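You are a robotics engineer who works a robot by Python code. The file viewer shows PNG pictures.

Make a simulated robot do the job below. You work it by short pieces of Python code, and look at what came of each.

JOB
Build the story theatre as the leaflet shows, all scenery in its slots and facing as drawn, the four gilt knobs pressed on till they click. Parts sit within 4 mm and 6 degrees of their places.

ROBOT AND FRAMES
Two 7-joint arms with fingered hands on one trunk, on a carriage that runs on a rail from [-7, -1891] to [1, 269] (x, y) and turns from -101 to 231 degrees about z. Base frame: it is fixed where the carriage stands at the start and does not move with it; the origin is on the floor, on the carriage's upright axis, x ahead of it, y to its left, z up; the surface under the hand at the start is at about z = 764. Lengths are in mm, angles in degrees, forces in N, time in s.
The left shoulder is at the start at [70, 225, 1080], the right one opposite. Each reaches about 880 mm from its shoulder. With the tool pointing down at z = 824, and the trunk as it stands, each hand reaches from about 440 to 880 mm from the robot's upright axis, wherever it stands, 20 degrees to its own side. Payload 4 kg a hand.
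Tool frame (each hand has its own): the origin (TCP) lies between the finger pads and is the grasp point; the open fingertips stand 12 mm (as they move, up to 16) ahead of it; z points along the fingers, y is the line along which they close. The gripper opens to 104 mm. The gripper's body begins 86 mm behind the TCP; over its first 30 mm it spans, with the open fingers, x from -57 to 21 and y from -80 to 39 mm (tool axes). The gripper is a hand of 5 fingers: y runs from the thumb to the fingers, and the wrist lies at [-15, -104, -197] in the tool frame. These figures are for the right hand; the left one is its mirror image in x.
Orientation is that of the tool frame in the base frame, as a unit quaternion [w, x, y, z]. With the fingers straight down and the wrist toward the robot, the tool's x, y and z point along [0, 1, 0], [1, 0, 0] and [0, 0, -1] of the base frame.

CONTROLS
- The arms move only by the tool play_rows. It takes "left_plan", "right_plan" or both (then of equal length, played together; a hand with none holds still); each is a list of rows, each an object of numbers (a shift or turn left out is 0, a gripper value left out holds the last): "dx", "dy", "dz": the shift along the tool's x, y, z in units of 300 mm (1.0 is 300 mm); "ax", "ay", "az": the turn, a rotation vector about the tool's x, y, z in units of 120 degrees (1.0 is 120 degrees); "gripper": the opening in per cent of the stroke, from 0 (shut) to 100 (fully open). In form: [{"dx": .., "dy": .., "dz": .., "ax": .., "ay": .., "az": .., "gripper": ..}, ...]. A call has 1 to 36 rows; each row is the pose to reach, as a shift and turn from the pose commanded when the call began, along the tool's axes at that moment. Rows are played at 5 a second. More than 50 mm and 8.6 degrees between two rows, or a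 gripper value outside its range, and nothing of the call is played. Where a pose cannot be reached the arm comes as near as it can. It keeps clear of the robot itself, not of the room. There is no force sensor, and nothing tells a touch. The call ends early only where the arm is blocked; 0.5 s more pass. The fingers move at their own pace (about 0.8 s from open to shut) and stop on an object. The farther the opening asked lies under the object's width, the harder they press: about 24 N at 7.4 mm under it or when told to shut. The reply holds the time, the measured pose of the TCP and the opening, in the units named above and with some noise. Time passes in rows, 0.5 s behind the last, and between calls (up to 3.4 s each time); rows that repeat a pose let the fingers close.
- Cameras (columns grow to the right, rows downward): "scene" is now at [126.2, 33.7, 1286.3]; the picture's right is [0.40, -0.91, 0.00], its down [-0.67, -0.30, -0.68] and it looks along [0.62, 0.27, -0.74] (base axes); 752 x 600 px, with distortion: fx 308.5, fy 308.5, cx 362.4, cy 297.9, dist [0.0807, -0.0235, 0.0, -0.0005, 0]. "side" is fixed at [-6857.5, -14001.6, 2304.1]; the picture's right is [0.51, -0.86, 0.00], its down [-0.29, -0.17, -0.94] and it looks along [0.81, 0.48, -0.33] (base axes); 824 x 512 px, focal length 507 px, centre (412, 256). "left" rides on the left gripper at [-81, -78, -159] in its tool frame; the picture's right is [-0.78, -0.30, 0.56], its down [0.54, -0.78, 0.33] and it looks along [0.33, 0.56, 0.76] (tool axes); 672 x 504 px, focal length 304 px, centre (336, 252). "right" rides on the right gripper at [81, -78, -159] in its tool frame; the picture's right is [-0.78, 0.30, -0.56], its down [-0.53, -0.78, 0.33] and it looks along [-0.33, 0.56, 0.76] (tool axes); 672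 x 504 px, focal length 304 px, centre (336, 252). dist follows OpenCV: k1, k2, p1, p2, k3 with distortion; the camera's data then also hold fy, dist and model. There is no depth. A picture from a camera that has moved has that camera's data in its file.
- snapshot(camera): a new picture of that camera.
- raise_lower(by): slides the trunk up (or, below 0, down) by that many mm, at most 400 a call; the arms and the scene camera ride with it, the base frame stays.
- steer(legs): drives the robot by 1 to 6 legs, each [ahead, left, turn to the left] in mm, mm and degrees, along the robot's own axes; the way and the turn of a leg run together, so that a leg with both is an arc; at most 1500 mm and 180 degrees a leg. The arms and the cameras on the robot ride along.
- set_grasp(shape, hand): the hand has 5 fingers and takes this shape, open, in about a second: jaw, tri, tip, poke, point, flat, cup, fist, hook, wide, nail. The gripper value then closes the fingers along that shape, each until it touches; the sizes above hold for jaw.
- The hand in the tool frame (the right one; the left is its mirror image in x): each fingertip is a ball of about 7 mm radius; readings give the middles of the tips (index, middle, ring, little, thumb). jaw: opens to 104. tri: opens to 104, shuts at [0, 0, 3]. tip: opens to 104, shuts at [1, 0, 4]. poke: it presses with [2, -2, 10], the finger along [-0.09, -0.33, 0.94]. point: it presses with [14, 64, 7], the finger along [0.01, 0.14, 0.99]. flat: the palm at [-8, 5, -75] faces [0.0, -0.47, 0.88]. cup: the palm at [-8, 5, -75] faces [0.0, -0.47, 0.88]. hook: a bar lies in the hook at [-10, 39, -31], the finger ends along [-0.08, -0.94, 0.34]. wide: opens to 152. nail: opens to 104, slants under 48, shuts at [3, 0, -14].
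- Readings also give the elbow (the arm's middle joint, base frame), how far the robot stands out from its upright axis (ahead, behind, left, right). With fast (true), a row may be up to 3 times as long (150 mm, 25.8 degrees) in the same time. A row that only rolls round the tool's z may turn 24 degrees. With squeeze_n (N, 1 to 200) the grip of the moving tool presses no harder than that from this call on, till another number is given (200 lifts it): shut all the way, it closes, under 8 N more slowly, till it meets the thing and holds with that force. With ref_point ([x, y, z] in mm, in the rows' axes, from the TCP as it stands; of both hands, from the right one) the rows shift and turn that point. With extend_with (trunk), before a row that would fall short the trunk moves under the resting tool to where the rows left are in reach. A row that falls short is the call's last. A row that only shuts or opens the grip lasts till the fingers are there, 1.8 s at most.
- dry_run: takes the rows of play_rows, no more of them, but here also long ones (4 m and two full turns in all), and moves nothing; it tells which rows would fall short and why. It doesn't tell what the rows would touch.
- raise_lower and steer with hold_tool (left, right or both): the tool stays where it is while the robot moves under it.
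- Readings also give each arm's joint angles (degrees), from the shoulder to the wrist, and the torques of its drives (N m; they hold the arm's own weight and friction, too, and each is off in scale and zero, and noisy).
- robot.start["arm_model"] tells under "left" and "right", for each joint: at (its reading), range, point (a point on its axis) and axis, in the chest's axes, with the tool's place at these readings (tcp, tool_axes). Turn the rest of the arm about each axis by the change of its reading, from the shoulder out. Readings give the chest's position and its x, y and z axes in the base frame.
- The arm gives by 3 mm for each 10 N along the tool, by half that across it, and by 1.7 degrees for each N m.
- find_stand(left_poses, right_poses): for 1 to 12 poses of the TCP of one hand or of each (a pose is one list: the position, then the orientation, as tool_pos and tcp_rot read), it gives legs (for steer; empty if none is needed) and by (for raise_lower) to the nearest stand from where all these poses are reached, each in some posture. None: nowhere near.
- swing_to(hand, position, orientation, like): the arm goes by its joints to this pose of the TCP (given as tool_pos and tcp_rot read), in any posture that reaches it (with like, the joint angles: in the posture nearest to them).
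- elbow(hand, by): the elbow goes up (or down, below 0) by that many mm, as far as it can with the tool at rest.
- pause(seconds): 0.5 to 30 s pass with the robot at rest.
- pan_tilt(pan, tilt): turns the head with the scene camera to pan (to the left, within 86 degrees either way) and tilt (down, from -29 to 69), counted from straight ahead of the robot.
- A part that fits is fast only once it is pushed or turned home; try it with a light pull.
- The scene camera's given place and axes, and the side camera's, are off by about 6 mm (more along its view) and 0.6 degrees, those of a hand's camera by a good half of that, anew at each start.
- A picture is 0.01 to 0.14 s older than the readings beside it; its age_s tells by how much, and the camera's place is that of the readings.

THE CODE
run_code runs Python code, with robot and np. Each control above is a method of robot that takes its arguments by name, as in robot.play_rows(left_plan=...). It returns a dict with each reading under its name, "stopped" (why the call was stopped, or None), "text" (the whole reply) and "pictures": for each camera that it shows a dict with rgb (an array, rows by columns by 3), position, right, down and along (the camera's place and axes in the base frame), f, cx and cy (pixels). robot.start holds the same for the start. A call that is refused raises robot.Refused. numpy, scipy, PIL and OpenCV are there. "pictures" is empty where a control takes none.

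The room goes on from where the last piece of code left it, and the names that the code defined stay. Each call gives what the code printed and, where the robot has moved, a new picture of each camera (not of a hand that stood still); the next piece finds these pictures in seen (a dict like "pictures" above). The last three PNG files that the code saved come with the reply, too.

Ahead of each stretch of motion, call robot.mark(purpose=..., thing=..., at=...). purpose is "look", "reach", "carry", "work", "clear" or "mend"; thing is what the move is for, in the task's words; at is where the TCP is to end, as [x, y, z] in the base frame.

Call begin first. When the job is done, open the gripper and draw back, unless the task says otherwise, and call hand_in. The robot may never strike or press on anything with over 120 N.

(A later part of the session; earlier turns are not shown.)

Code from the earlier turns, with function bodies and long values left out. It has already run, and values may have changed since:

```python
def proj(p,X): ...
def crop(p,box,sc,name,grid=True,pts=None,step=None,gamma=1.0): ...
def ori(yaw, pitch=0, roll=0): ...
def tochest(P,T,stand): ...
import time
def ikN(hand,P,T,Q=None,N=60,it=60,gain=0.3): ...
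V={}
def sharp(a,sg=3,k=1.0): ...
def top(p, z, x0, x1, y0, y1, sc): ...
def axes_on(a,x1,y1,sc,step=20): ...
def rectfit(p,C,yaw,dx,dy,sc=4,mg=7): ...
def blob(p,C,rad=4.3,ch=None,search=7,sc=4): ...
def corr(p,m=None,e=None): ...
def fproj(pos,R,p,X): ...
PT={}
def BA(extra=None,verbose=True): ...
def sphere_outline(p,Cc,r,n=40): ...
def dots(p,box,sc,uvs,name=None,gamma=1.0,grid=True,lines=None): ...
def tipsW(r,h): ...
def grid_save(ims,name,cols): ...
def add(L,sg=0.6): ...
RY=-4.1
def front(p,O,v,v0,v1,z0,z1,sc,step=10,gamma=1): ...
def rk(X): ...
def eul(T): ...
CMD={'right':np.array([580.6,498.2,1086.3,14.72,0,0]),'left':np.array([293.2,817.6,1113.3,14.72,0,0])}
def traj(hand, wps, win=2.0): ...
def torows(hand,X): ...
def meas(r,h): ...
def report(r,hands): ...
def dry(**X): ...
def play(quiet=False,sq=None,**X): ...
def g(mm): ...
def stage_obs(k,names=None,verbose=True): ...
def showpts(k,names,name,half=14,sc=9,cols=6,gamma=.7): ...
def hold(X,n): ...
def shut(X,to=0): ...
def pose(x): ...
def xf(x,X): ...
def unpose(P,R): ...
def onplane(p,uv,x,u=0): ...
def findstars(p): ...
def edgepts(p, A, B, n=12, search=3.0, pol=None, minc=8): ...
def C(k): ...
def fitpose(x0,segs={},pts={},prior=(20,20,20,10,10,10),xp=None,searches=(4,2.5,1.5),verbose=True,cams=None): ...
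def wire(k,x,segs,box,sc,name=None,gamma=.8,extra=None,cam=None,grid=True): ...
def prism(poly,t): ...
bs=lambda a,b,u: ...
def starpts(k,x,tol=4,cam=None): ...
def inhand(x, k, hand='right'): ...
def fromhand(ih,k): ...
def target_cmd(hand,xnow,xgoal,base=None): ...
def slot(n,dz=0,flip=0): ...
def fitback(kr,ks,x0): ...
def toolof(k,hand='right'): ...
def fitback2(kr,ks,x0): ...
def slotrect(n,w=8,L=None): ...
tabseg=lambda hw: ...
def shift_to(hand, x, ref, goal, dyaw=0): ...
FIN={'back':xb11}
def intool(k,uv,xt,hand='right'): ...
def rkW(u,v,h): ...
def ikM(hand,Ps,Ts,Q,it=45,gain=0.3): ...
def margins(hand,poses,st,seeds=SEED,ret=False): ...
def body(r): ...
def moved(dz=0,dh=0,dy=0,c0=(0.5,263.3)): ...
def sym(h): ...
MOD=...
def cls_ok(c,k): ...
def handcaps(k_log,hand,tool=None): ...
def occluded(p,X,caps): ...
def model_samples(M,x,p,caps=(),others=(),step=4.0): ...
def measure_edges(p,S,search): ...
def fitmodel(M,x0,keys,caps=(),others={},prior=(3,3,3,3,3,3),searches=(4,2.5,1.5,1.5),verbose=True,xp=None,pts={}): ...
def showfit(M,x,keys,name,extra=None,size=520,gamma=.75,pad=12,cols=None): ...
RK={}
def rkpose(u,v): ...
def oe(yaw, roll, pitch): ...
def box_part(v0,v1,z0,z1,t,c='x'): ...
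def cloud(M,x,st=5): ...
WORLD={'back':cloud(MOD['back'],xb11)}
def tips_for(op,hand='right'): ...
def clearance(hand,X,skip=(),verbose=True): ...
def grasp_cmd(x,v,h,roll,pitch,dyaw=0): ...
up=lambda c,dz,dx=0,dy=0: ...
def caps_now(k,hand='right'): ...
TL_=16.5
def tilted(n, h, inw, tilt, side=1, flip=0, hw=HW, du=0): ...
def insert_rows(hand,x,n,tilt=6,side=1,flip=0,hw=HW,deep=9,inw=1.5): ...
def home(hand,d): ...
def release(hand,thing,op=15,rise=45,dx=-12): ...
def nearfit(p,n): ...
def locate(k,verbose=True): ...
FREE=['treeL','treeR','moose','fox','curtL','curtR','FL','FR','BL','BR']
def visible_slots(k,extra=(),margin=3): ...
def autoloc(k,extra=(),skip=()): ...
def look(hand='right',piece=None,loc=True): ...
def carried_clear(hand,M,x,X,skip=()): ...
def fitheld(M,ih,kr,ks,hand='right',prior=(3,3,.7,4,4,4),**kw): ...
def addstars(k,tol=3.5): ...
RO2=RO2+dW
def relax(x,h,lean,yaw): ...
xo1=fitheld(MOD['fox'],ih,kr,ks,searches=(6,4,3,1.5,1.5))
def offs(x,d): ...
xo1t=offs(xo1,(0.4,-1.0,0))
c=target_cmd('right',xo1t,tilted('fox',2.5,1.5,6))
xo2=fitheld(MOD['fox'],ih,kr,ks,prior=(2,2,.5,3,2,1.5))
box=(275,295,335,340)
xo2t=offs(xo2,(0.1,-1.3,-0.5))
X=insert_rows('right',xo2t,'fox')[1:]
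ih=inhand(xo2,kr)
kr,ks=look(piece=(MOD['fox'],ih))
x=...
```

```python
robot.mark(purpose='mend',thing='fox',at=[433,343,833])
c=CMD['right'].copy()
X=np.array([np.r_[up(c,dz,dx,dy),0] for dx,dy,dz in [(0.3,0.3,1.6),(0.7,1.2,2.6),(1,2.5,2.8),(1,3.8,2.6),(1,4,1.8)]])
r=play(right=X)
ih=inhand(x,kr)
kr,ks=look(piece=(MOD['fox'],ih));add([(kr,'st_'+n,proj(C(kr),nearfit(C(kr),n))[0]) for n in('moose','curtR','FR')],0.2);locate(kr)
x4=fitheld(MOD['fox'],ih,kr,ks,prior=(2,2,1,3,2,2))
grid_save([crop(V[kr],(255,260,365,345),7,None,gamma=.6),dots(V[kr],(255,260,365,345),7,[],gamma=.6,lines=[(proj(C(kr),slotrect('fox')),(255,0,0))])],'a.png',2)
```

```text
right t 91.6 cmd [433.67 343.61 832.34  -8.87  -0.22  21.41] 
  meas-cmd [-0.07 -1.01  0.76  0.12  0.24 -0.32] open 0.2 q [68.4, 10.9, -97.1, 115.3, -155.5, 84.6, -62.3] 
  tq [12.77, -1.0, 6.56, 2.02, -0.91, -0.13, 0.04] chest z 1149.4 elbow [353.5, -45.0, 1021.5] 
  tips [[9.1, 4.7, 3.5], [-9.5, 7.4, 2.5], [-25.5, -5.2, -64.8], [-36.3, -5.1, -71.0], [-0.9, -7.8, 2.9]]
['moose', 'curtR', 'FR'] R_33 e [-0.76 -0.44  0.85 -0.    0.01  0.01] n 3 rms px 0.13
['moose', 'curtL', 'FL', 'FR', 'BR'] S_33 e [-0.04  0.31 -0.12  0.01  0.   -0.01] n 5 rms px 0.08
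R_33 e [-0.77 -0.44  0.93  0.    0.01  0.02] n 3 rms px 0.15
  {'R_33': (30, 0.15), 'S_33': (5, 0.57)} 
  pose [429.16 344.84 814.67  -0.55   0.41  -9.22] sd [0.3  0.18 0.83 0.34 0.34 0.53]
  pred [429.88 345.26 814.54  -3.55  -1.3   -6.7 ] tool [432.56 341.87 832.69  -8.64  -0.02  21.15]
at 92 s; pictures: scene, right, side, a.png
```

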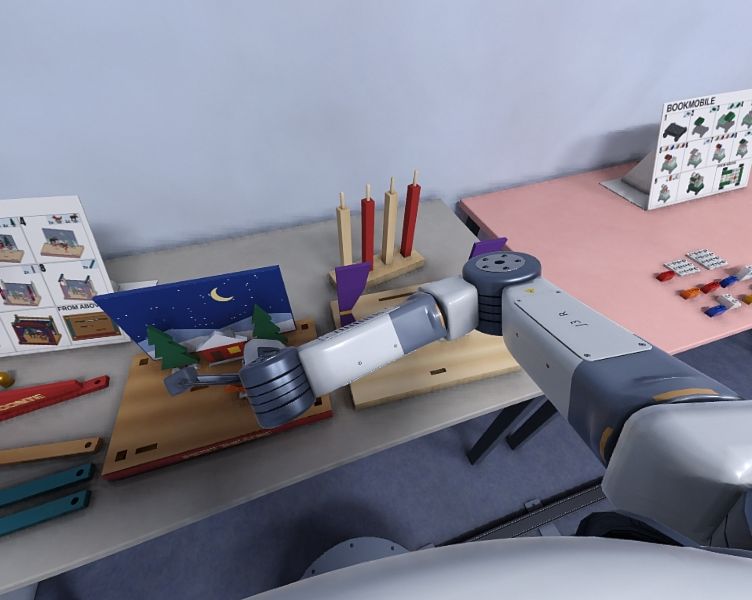

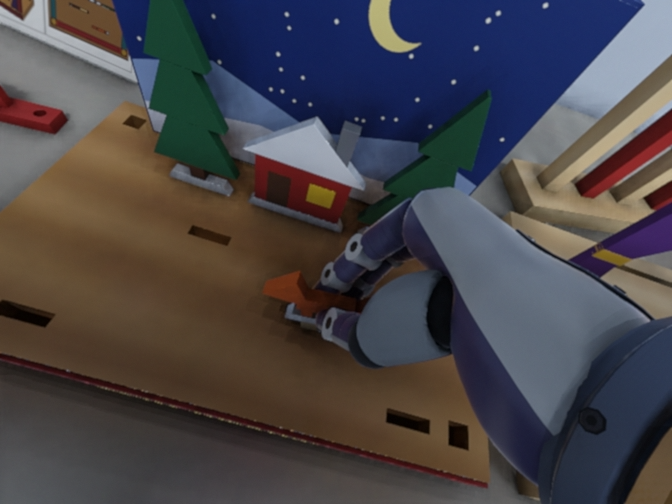

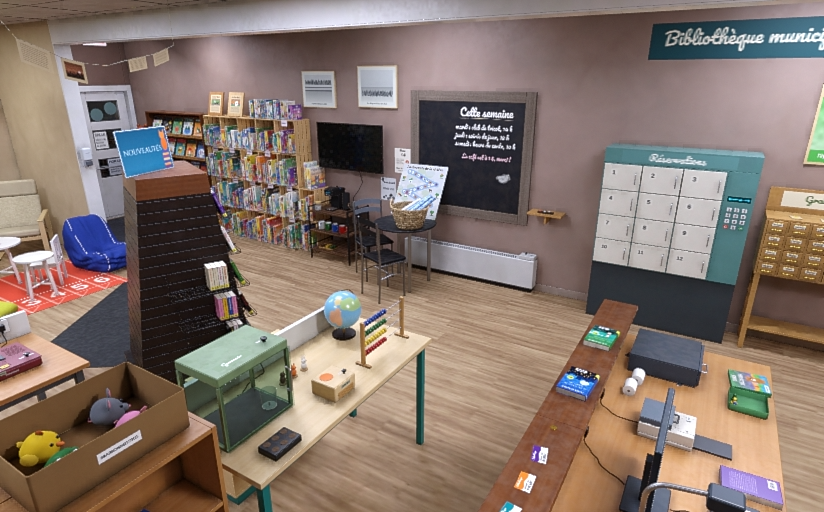

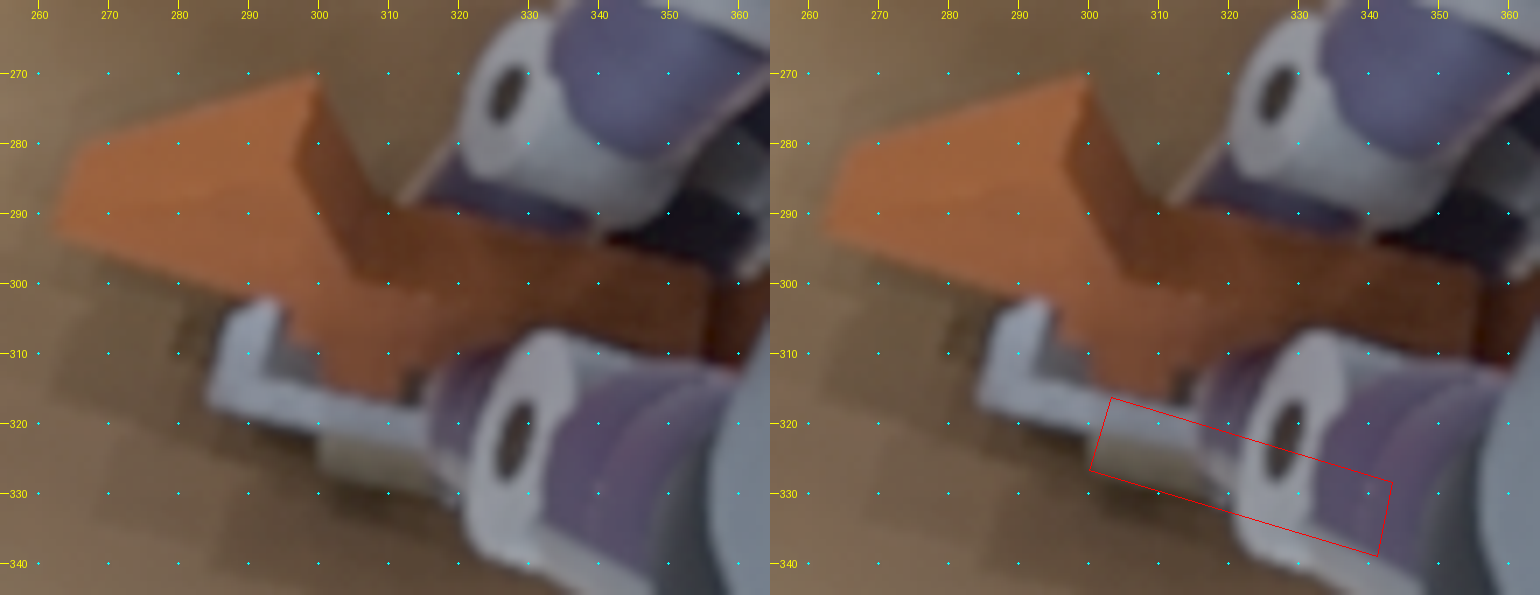

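```python
xtr=tilted('fox',-2.5,0.2,9.2);L_=xf(xtr,(0,15,-TL_))[0];xtr[3]=-1.0;xtr[:3]=L_-pose(xtr)[1]@[0,15,-TL_]
gs=[(-2.5,-.3,8),(-2.7,-.8,6.5),(-3,-1.2,5),(-3.5,-1.4,3.5),(-4.2,-1.4,2),(-5,-1.2,1),(-6.5,-1,0.5),(-8,-.8,0.3)]
X=np.array([np.r_[up(target_cmd('right',xtr,tilted('fox',h,i,t)),0,min(1,0.2*k)),0] for k,(h,i,t) in enumerate(gs)]);print(X[[0,-1]])
r=play(right=X)
ih=inhand(x4,kr)
kr,ks=look(piece=(MOD['fox'],ih));add([(kr,'st_'+n,proj(C(kr),nearfit(C(kr),n))[0]) for n in('moose','curtR','FR') if nearfit(C(kr),n) is not None],0.2);locate(kr)
x5=fitheld(MOD['fox'],ih,kr,ks,prior=(2,2,2,3,2,3))
grid_save([crop(V[kr],(255,260,365,345),7,None,gamma=.6),dots(V[kr],(255,260,365,345),7,[],gamma=.6,lines=[(proj(C(kr),slotrect('fox')),(255,0,0))])],'a.png',2)
```

```text
[[433.13 343.2  832.07 -11.23  -0.38  22.6    0.  ]
 [433.85 338.47 824.4  -11.11  -1.43  30.23   0.  ]]
right t 93.7 cmd [433.85 338.47 824.4  -11.11  -1.43  30.23] 
  meas-cmd [ 0.35 -1.17 -2.3   0.01 -0.11 -0.32] open 0.0 q [64.2, 16.0, -97.1, 117.4, -162.4, 78.0, -56.4] 
  tq [12.92, -1.36, 5.57, 2.18, -1.04, -0.03, 0.04] chest z 1149.4 elbow [334.8, -72.1, 1000.0] 
  tips [[8.9, 4.9, 4.6], [-9.5, 7.4, 2.5], [-25.5, -5.2, -64.8], [-36.3, -5.1, -71.0], [-0.9, -7.8, 2.9]]
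['moose'] R_34 e [ 0.17 -0.07  0.07 -0.   -0.01 -0.  ] n 1 rms px 0.01
['curtL', 'FL', 'BR'] S_34 e [-0.17  0.01  0.29  0.01 -0.    0.  ] n 3 rms px 0.04
R_34 e [-0.37 -0.81  1.23 -0.01 -0.    0.06] n 3 rms px 0.15
  {'R_34': (24, 0.5), 'S_34': (6, 0.35)} 
  pose [429.61 341.67 805.61  -0.79   1.34   0.25] sd [0.45 0.25 1.27 0.51 0.49 0.66]
  pred [429.49 342.67 806.32  -3.01   0.63  -0.29] tool [432.68 336.79 823.65 -11.07  -1.49  29.97]
at 94 s; pictures: scene, right, side, a.png
```

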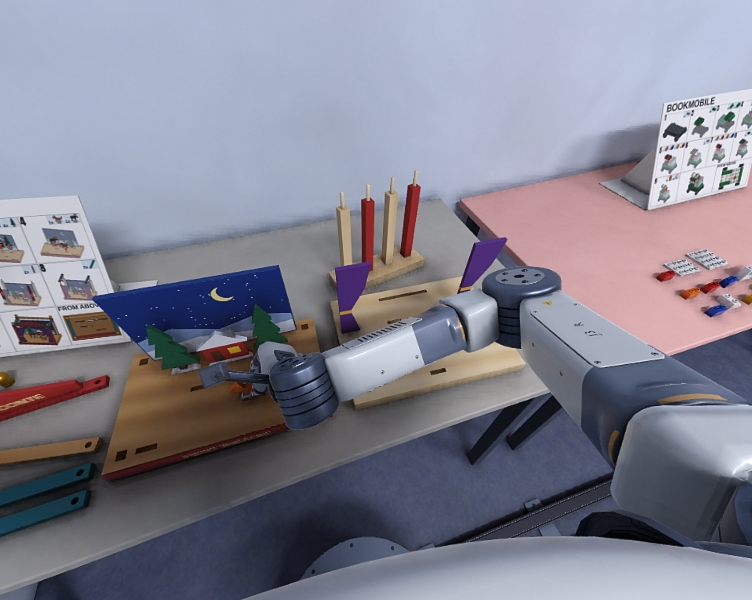

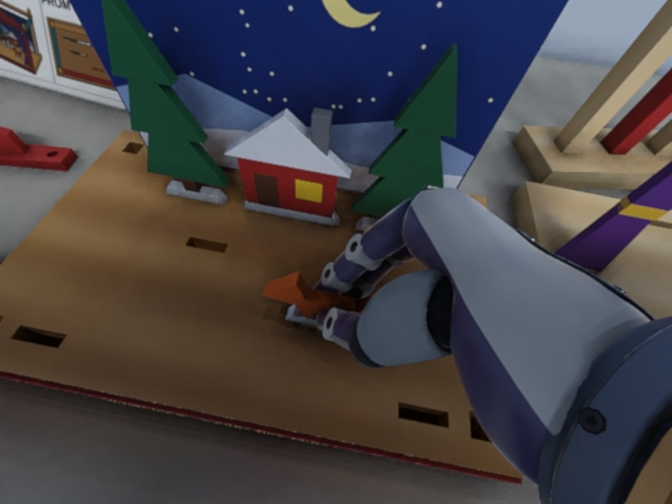

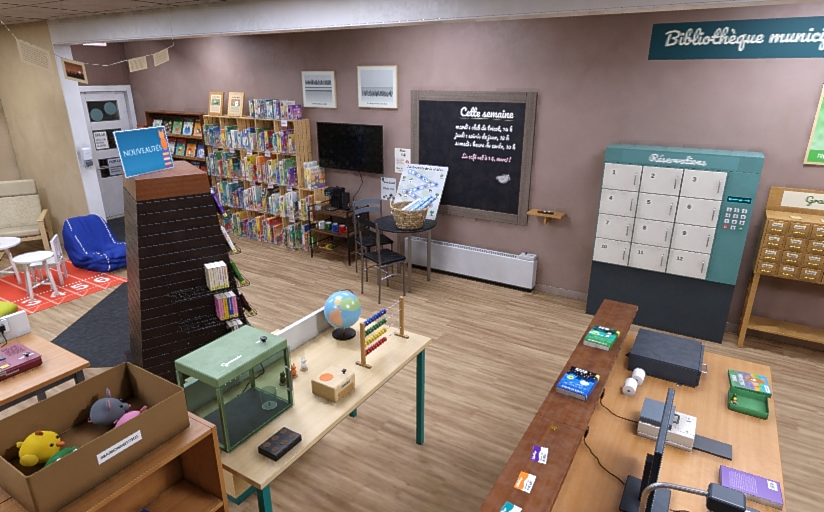

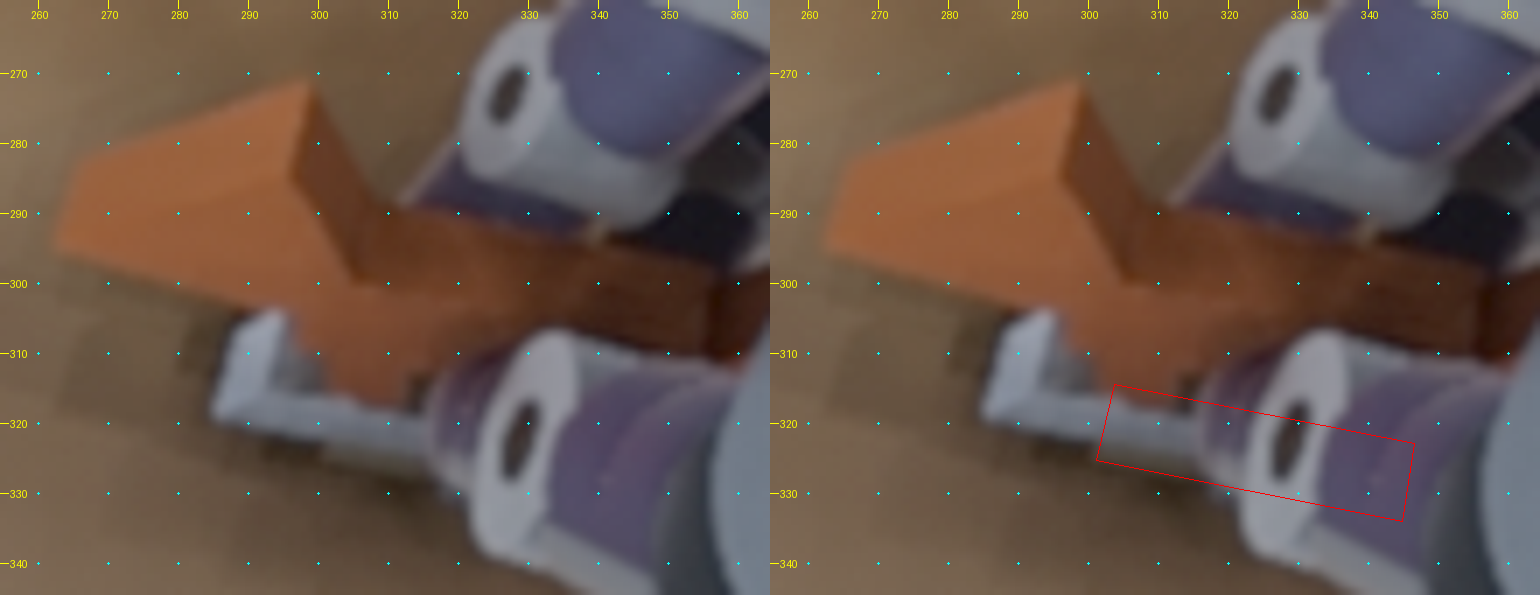

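```python
robot.mark(purpose='work',thing='fox',at=[434,338,815])
r=home('right',10.5)
ih=inhand(x5,kr);kr,ks=look(piece=(MOD['fox'],ih))
crop(V[kr],(255,260,365,345),7,'a.png',gamma=.6);print(toolof(kr))
```

```text
right t 94.6 cmd [433.85 338.47 813.9  -11.11  -1.43  30.23] 
  meas-cmd [-1.15 -0.87  2.9   0.08  0.23 -0.12] open 0.0 q [63.6, 16.0, -97.7, 116.7, -163.7, 77.1, -56.1] 
  tq [10.86, 0.01, 3.72, 1.65, -0.22, -0.06, -0.07] chest z 1148.9 elbow [331.0, -74.6, 999.8] 
  tips [[8.9, 4.9, 4.6], [-9.5, 7.4, 2.5], [-25.5, -5.2, -64.8], [-36.3, -5.1, -71.0], [-0.9, -7.8, 2.9]]
['moose'] R_35 e [ 0.89 -0.39  0.27 -0.01 -0.03 -0.02] n 1 rms px 0.03
['curtL', 'FL', 'BR'] S_35 e [-0.07  0.03  0.16  0.01 -0.   -0.  ] n 3 rms px 0.02
[432.41 337.08 816.5  -11.06  -1.28  30.19]
at 95 s; pictures: scene, right, side, a.png
```

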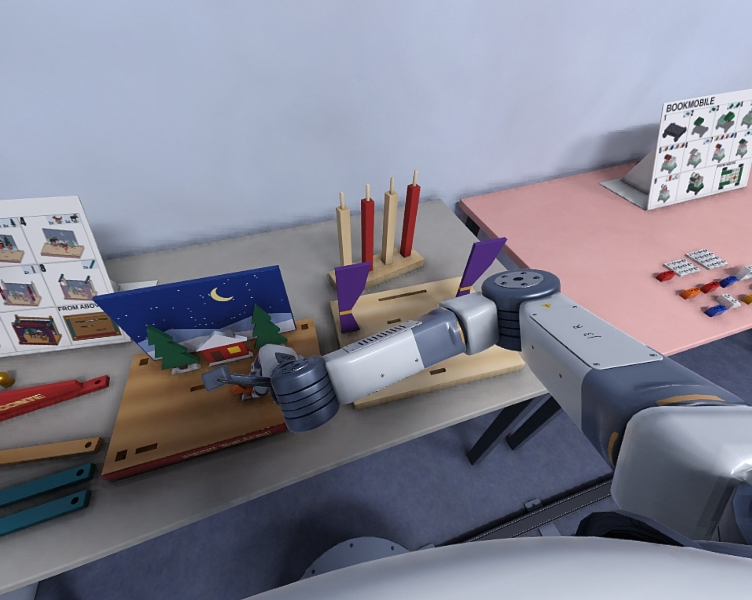

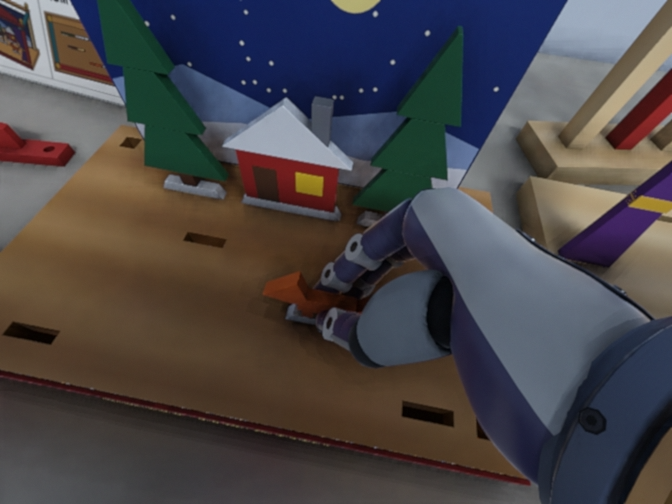

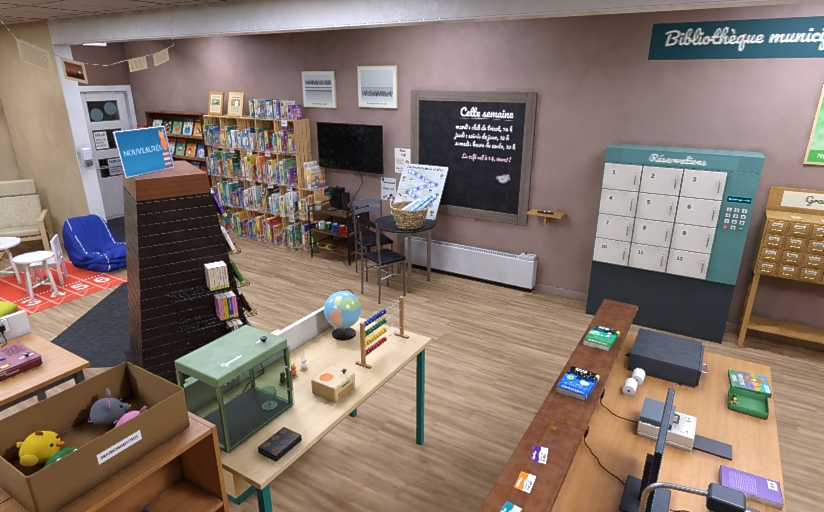

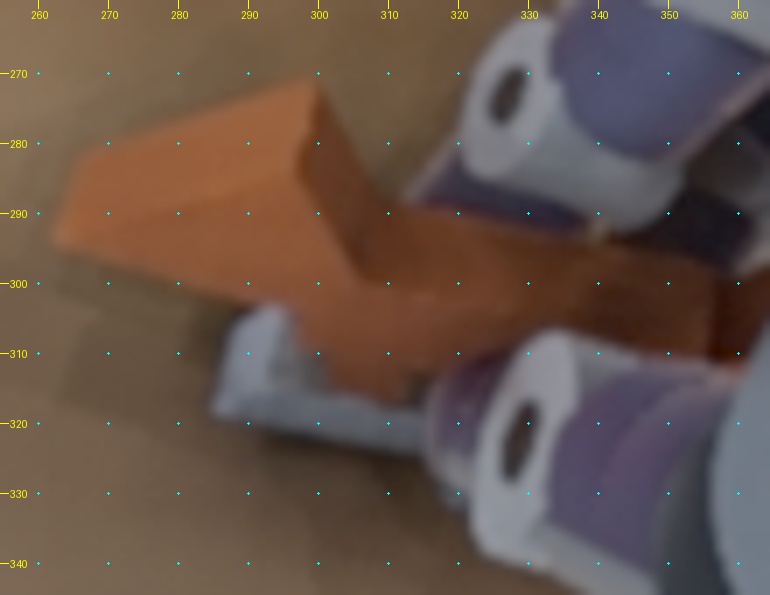

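```python
WORLD['fox']=cloud(MOD['fox'],slot('fox'));FREE.remove('fox')
r=release('right','fox',op=24,rise=62,dx=3)
def track(hand,path,st,Q0=None,N=80):
    Pc,Tc=tochest(path[0][:3],ori(*path[0][3:6]),st)
    Q,err,mg,el=ikN(hand,Pc,Tc,Q0,N=N);ok=(err<2)&(el[:,2]+st[2]>930);Q=Q[ok];mg=mg[ok]
    if len(Q)==0:return []
    _,ii=np.unique(np.round(Q/25),axis=0,return_index=True);Q=Q[ii];mm=mg[ii];H=[Q.copy()];ez=np.full(len(Q),1e9)
    for x in path[1:]:
        Pc,Tc=tochest(x[:3],ori(*x[3:6]),st);Qn,err,mg,pts=ikM(hand,np.tile(Pc,(len(Q),1)),np.tile(Tc,(len(Q),1,1)),Q,it=14)
        mm=np.minimum(mm,np.where((err<3)&(np.abs(Qn-Q).max(1)<45),mg,-1));Q=Qn;H.append(Q.copy());ez=np.minimum(ez,pts[:,3,2]+st[2])
    o=np.argsort(-mm);return [(mm[i],np.array(H)[:,i],ez[i]) for i in o if mm[i]>0]
def lin(wps,n): 
    wps=np.array(wps,float);t=np.linspace(0,len(wps)-1,n);return np.array([[np.interp(a,np.arange(len(wps)),wps[:,j]) for j in range(6)] for a in t])
pk=xf(RK['curt2'],(0,-3,168))[0];pl=PT['st_curtR']+[0,3,168];print(pk,pl)
t0=time.time()
for st in [(262.5,-6.3,1147),(262.5,15,1147),(262.5,15,1250),(262.5,30,1200)]:
    for y0,y1 in[(-4,177),(-4,-183),(176,-3),(-184,-3)]:
        path=lin([np.r_[pk,y0,0,0],np.r_[450,60,1030,(y0+y1)/2,0,0],np.r_[pl,y1,0,0]],17);o=track('right',path,st)
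        print(st,(y0,y1),'none' if not o else (round(o[0][0]),np.round(o[0][1][0]),np.round(o[0][1][-1]),round(o[0][2])))
print(time.time()-t0)
```

```text
[ 497.7  -133.    958.53] [382.67 277.21 962.59]
(262.5, -6.3, 1147) (-4, 177) (16, array([ 74.,  74., -70., 115.,  65., -67.,  41.]), array([ 91.,   5., -89.,  86., 127., -99., -99.]), 1114)
(262.5, -6.3, 1147) (-4, -183) (13, array([  89.,   75.,  -88.,  115., -114.,   63., -137.]), array([ 108.,    2., -110.,   86.,  -35.,   86.,   67.]), 1150)
(262.5, -6.3, 1147) (176, -3) none
(262.5, -6.3, 1147) (-184, -3) (2, array([ 106.,   38., -119.,   64.,  -57.,  113.,   21.]), array([ 120.,    4., -108.,  127., -109.,   78.,  -57.]), 1237)
(262.5, 15, 1147) (-4, 177) (17, array([ 30., 124., -51., 126.,  74., -31.,  52.]), array([ 83.,  34., -80., 107., 124., -96., -85.]), 1084)
(262.5, 15, 1147) (-4, -183) none
(262.5, 15, 1147) (176, -3) none
(262.5, 15, 1147) (-184, -3) none
(262.5, 15, 1250) (-4, 177) (18, array([-24.,  43.,  41., 123.,  45., -81.,  15.]), array([ 70.,  33., -80., 105., 110., -94., -90.]), 1035)
(262.5, 15, 1250) (-4, -183) none
(262.5, 15, 1250) (176, -3) none
(262.5, 15, 1250) (-184, -3) (5, array([  86.,   76., -101.,   83.,  -73.,  108.,   27.]), array([ 105.,   18., -124.,  139., -127.,   89.,  -36.]), 1246)
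(262.5, 30, 1200) (-4, 177) (9, array([ 70., 136., -94., 127.,  66., -36.,  40.]), array([ 80.,  57., -85., 120., 120., -86., -86.]), 1166)
(262.5, 30, 1200) (-4, -183) none
(262.5, 30, 1200) (176, -3) none
(262.5, 30, 1200) (-184, -3) none
10.964372634887695
at 96 s; pictures: scene, right, side
```

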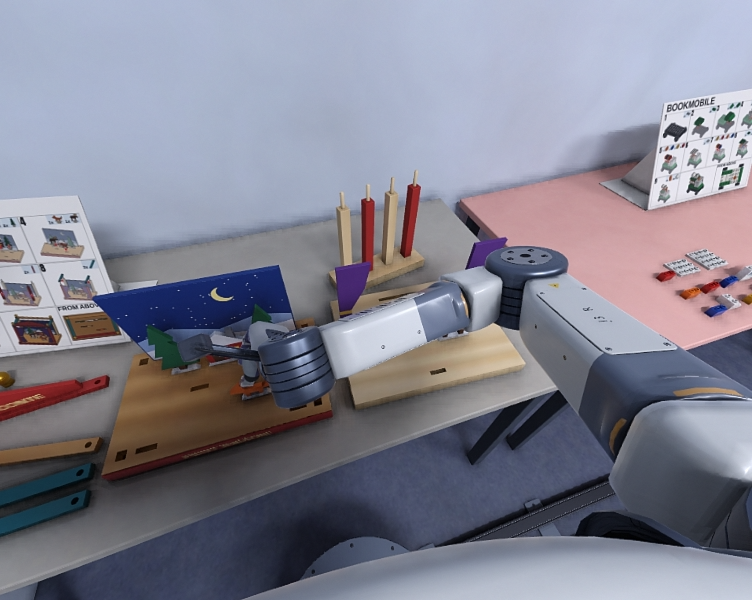

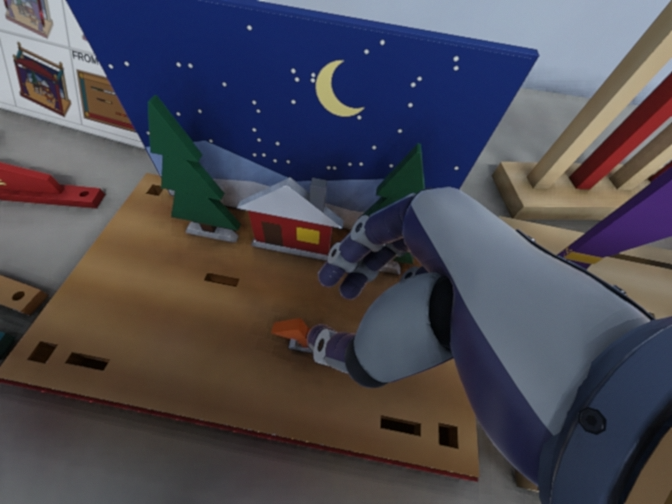

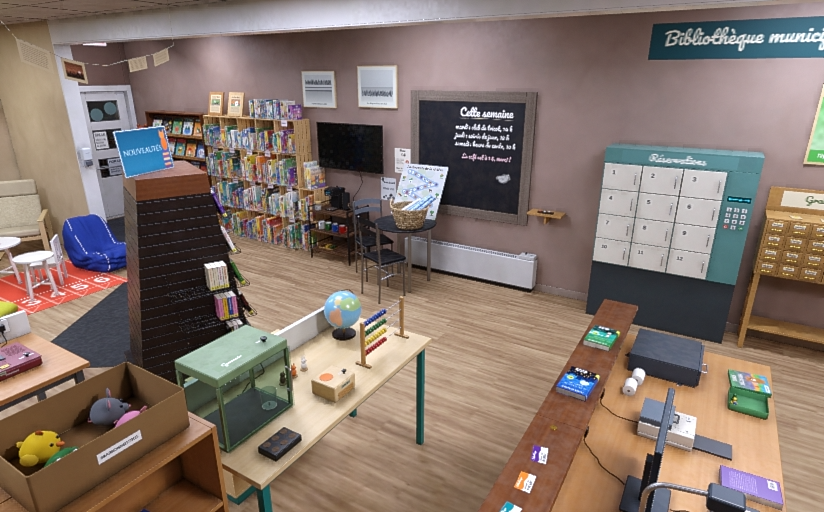

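```python
xm=np.r_[RK['moose'][:3],RY,0,0]
gm=up(grasp_cmd(xm,9,58,6,0),0,1.2)
robot.mark(purpose='reach',thing='moose',at=[float(a) for a in gm[:3]])
X=traj('right',[(np.r_[432,250,905,oe(-8,22,0)],g(24),35),(np.r_[432,-20,935,gm[3:]],None,46),(up(gm,50),None,28),(up(gm,28),None,18),(gm,g(22),13)])
res=clearance('right',X);r=robot.dry_run(right_plan=torows('right',X));print(r['text'][:200])
print(margins('right',[(PT['st_moose']+[0,9,58+dz],ori(-3.4,0,ro)) for dz,ro in((0,6),(22,14),(22,-2))],(262.5,-6.3,1147)))
assert min(v[0] for v in res.values())>2 and 'every row is in reach' in r['text']
r=play(right=shut(X),sq=8)
kr,ks=look()
xm0=fitmodel(MOD['moose'],RK['moose'],[kr,ks],caps_now(kr),prior=(1,1,.1,3,2,1));print('was',RK['moose'],'tool',toolof(kr));showfit(MOD['moose'],xm0,[kr,ks],'a.png',size=600)
```

```text
clearance (mm,row,part): {'moose': (-1.3, 15, 7), 'fox': (26.5, 0, 2)}
every row is in reach
right fingertips at the last pose, as now bent (base frame): [[454.0, -57.0, 846.0], [452.0, -75.0, 844.0], [425.0, -95.0, 901.0], [423.0, -107.0, 907.0], [414.0, -64.0, 846.0]]
[ 6.51 10.95  2.17]
Traceback (most recent call last):
  File "code74", line 8, in <module>
    assert min(v[0] for v in res.values())>2 and 'every row is in reach' in r['text']
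           ^^^^^^^^^^^^^^^^^^^^^^^^^^^^^^^^^^^^^^^^^^^^^^^^^^^^^^^^^^^^^^^^^^^^^^^^^^
AssertionError
at 96 s; pictures: scene, side
```

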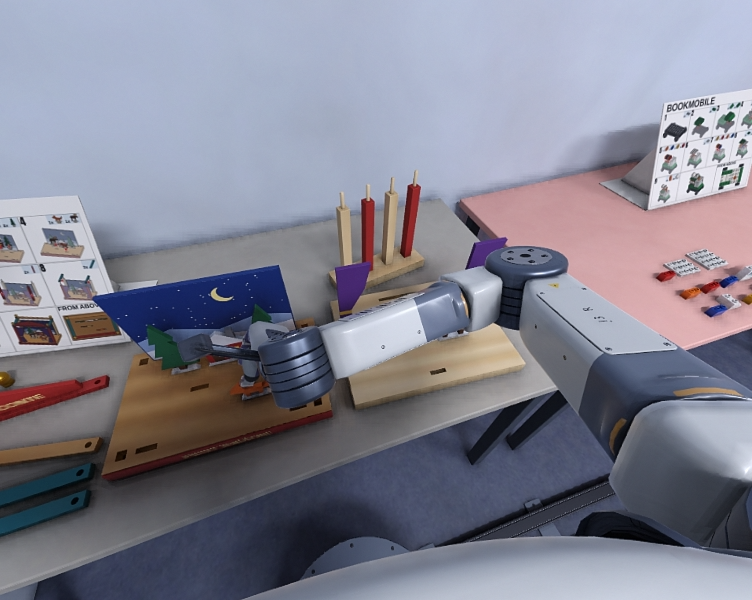

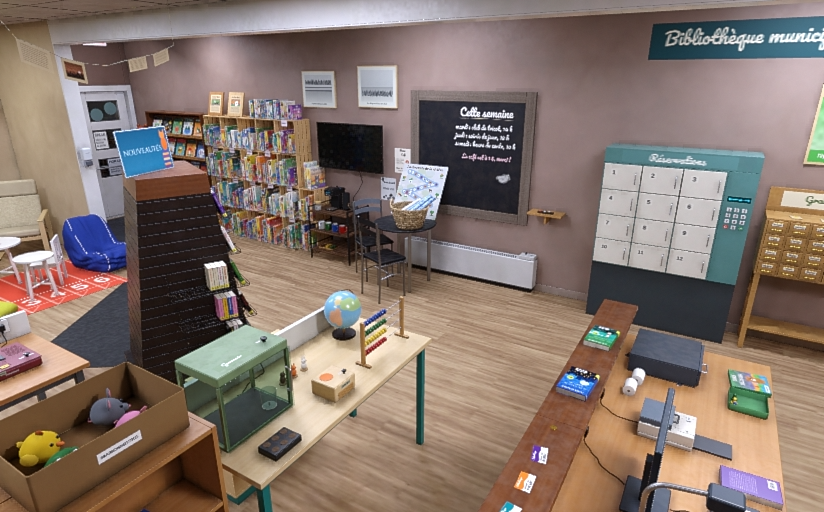

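```python
gm=up(grasp_cmd(xm,5,62,3,0),0,1.2)
robot.mark(purpose='reach',thing='moose',at=[float(a) for a in gm[:3]])
X=traj('right',[(np.r_[432,250,905,oe(-8,22,0)],g(24),35),(np.r_[432,-20,935,gm[3:]],None,46),(up(gm,50),None,28),(up(gm,28),None,18),(gm,g(22),13)])
res=clearance('right',X);r=robot.dry_run(right_plan=torows('right',X));print(r['text'][:200])
print(margins('right',[(PT['st_moose']+[0,5,62+dz],ori(-3.4,0,ro)) for dz,ro in((0,3),(22,11))],(262.5,-6.3,1147)))
assert min(v[0] for v in res.values())>2 and 'every row is in reach' in r['text']
r=play(right=shut(X),sq=8)
kr,ks=look()
xm0=fitmodel(MOD['moose'],RK['moose'],[kr,ks],caps_now(kr),prior=(1,1,.1,3,2,1));print('was',RK['moose'],'tool',toolof(kr));showfit(MOD['moose'],xm0,[kr,ks],'a.png',size=600)
FIN['fox']=fitmodel(MOD['fox'],slot('fox'),[ks],prior=(.5,.5,4,1,1,1));print(slot('fox'))
```

```text
clearance (mm,row,part): {'moose': (2.8, 16, 7), 'fox': (26.7, 0, 2)}
every row is in reach
right fingertips at the last pose, as now bent (base frame): [[453.0, -62.0, 849.0], [452.0, -80.0, 848.0], [425.0, -97.0, 906.0], [423.0, -108.0, 913.0], [414.0, -68.0, 850.0]]
[ 5.51 10.06]
right t 101.7 cmd [433.06 -68.12 852.16  -4.1    0.     3.  ] 
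  meas-cmd [-0.16 -1.58  0.94 -0.04  0.3  -0.15] open 3.9 q [75.2, 77.2, -94.2, 128.6, -137.2, 55.0, -114.4] 
  tq [6.99, 2.56, 5.26, 1.17, -0.19, -0.42, 0.05] chest z 1148.6 elbow [99.7, -299.0, 1122.9] 
  tips [[8.6, 6.7, 3.6], [-8.8, 6.9, 4.3], [-25.7, -7.0, -61.2], [-35.4, -7.9, -66.4], [-0.1, -11.9, 2.8]]
['moose', 'curtL', 'curtR', 'FL', 'FR', 'BR'] S_36 e [-0.11  0.09  0.12  0.01 -0.    0.  ] n 6 rms px 0.06
  {'R_36': (39, 0.55), 'S_36': (10, 0.22)} 
  pose [430.99 -71.72 790.17  -3.94  -0.74  -0.25] sd [0.13 0.45 0.1  0.4  0.24 0.57]
was [431.5  -73.11 790.16  -4.37   0.21  -0.22] tool [432.64 -69.63 854.35  -4.08   0.11   2.83]
  {'S_36': (16, 0.07)} 
  pose [430.6  341.48 794.94  -2.46   0.53  -0.02] sd [0.48 0.44 1.04 0.85 0.8  0.73]
[430.61 341.55 794.59  -3.36   0.     0.  ]
at 102 s; pictures: scene, right, side, a.png
```

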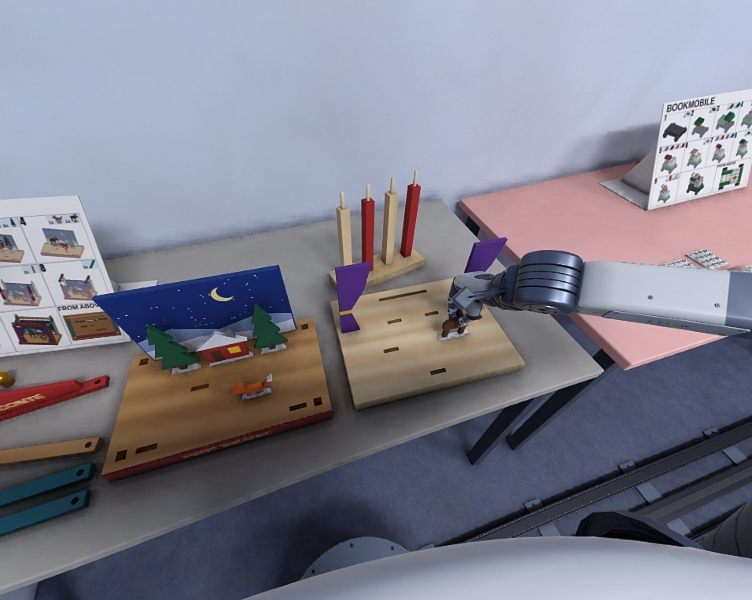

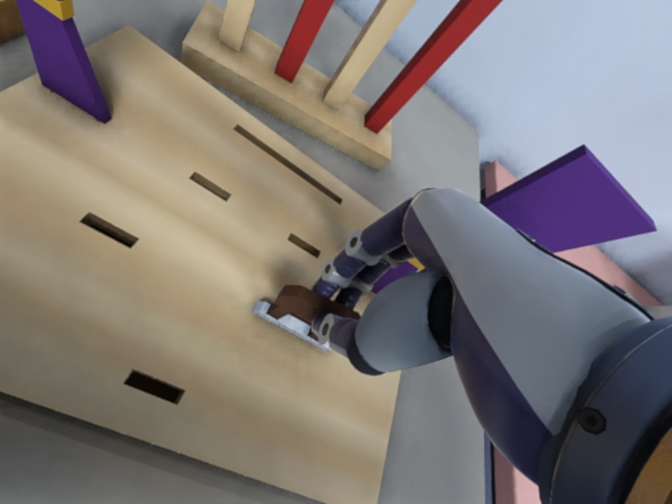

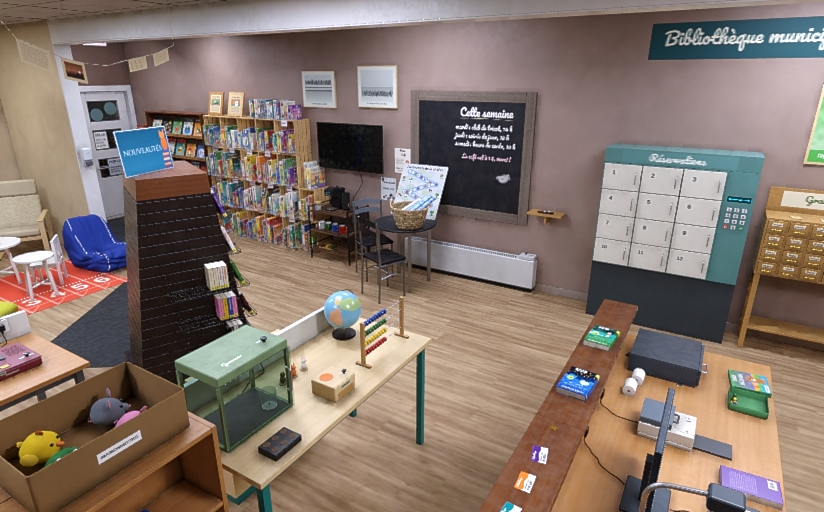

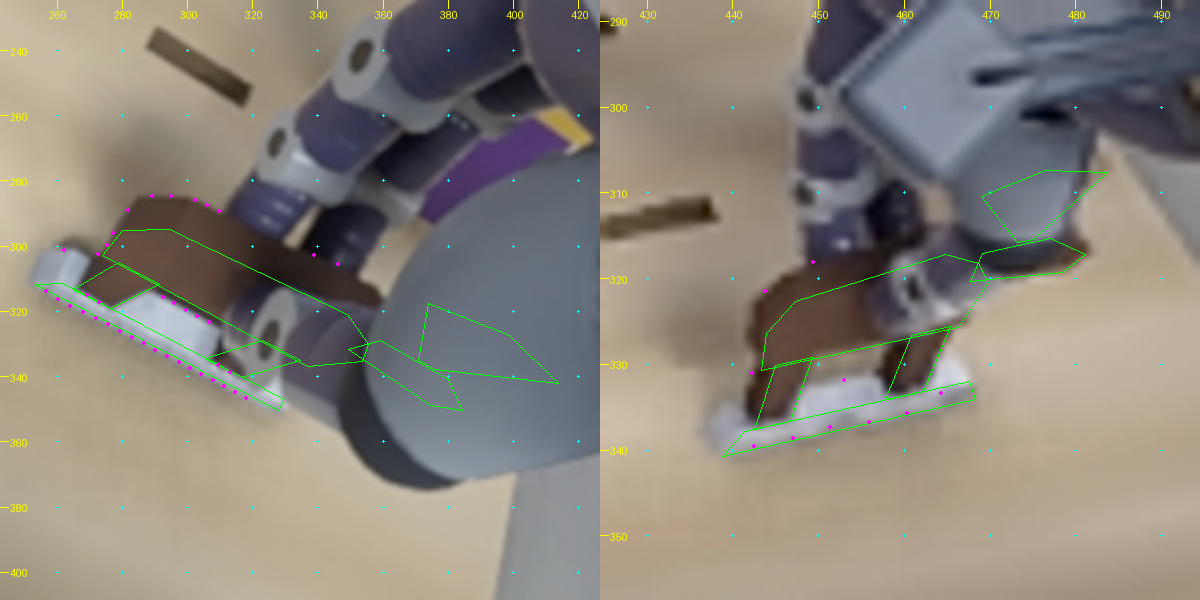

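```python
MOD['moose']['parts'][0]=(sym([(36.3,0),(32,9.5)]),7.6,'w')
xm0=fitmodel(MOD['moose'],RK['moose'],[kr,ks],caps_now(kr),prior=(1,1,.1,3,2,1),searches=(3,2,1.5))
robot.mark(purpose='carry',thing='moose',at=[481,446,857])
WORLD.pop('moose');KG=kr
c=target_cmd('right',xm0,tilted('moose',4,1.3,8,side=-1));print(c)
c0=CMD['right'].copy()
W1=[(up(c0,24),None,10),(up(c0,55,0,10),None,22),(np.r_[445,150,940,c[3:]],None,44),(np.r_[462,380,940,c[3:]],None,44),(up(c,22,-6,-4),None,30),(c,None,8)]
X=traj('right',W1)
res=clearance('right',X);res2=carried_clear('right',MOD['moose'],xm0,X);r=robot.dry_run(right_plan=torows('right',X));print(r['text'][:300])
assert min(v[0] for v in res.values())>3 and min(v[0] for v in res2.values())>6 and 'every row is in reach' in r['text']
r=play(right=X)
ih=inhand(xm0,kr)
kr,ks=look(piece=(MOD['moose'],ih))
xm1=fitheld(MOD['moose'],ih,kr,ks,searches=(5,4,3,1.5,1.5),prior=(3,3,.3,4,4,2));print('goal',tilted('moose',4,1.3,8,side=-1));showfit(MOD['moose'],xm1,[kr,ks],'a.png',size=700,extra=[slotrect('moose')])
print('rack slot',rectfit(C(ks),np.r_[RK['moose'][:2],RO2[2]],RY,8,30),xm0)
def tabview(k,x,n,name='b.png',hw=15,half=34,tl=14.5):
    uv=proj(C(k),PT['st_'+n]+[0,0,6])[0].astype(int);box=(uv[0]-half,uv[1]-half,uv[0]+half,uv[1]+half);sg=np.sign(((C(k)['position']-x[:3])@pose(x)[1])[0])*3.7
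    grid_save([crop(V[k],box,11,None,gamma=.6,step=5),wire(k,x,[bs((hw,0),(hw,-tl),sg),bs((hw,-tl),(-hw,-tl),sg),bs((-hw,0),(-hw,-tl),sg),bs((-hw,0),(hw,0),sg)],box,11,gamma=.6,extra=[slotrect(n)])],name,2)
tabview(kr,xm1,'moose')
```

```text
{'R_36': (41, 0.51), 'S_36': (12, 0.22)} 
  pose [430.98 -71.76 790.18  -4.04  -0.82  -0.31] sd [0.12 0.23 0.1  0.32 0.2  0.32]
[482.85 434.26 878.87  -3.31  -0.82  11.31]
clearance (mm,row,part): {'house': (20.4, 20, 10), 'treeL': (17.1, 20, 1)}
carried clearance {'fox': (26.1, 12)}
every row is in reach
right fingertips at the last pose, as now bent (base frame): [[489.0, 442.0, 876.0], [488.0, 426.0, 872.0], [474.0, 397.0, 933.0], [473.0, 385.0, 936.0], [470.0, 434.0, 875.0]]
right t 106.4 cmd [482.85 434.26 878.87  -3.31  -0.82  11.31] 
  meas-cmd [-0.75 -0.96 -1.47  0.2   0.11  0.12] open 3.0 q [80.8, -8.2, -95.0, 91.5, -136.8, 82.5, -75.3] 
  tq [15.22, -1.29, 6.89, 0.81, -0.94, -0.1, 0.09] chest z 1146.0 elbow [378.4, 65.2, 1093.3] 
  tips [[8.6, 6.7, 3.6], [-9.6, 6.8, 4.9], [-24.9, -3.6, -65.6], [-37.3, -6.0, -70.6], [-0.1, -11.9, 2.8]]
['curtL', 'FL', 'BL'] R_37 e [ 0.54  0.08  0.31  0.   -0.03 -0.07] n 3 rms px 0.09
['curtL', 'curtR', 'FL', 'FR', 'BR'] S_37 e [-0.04  0.16 -0.01  0.01 -0.    0.  ] n 5 rms px 0.03
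  {'R_37': (36, 0.82), 'S_37': (18, 0.08)} 
  pose [475.69 441.42 814.72  -4.91   2.59   8.79] sd [0.16 0.27 0.29 0.75 0.27 1.61]
  pred [479.22 440.42 814.76  -3.22   0.15   8.09] tool [481.4  433.13 878.54  -3.15  -0.85  11.23]
goal [480.46 439.62 817.02  -3.36   0.     8.  ]
rack slot (array([430.88, -80.31, 790.37]), np.float64(9.140315145062168), np.float64(31.221774193548384)) [430.98 -71.76 790.18  -4.04  -0.82  -0.31]
at 106 s; pictures: scene, right, side, a.png, b.png
```

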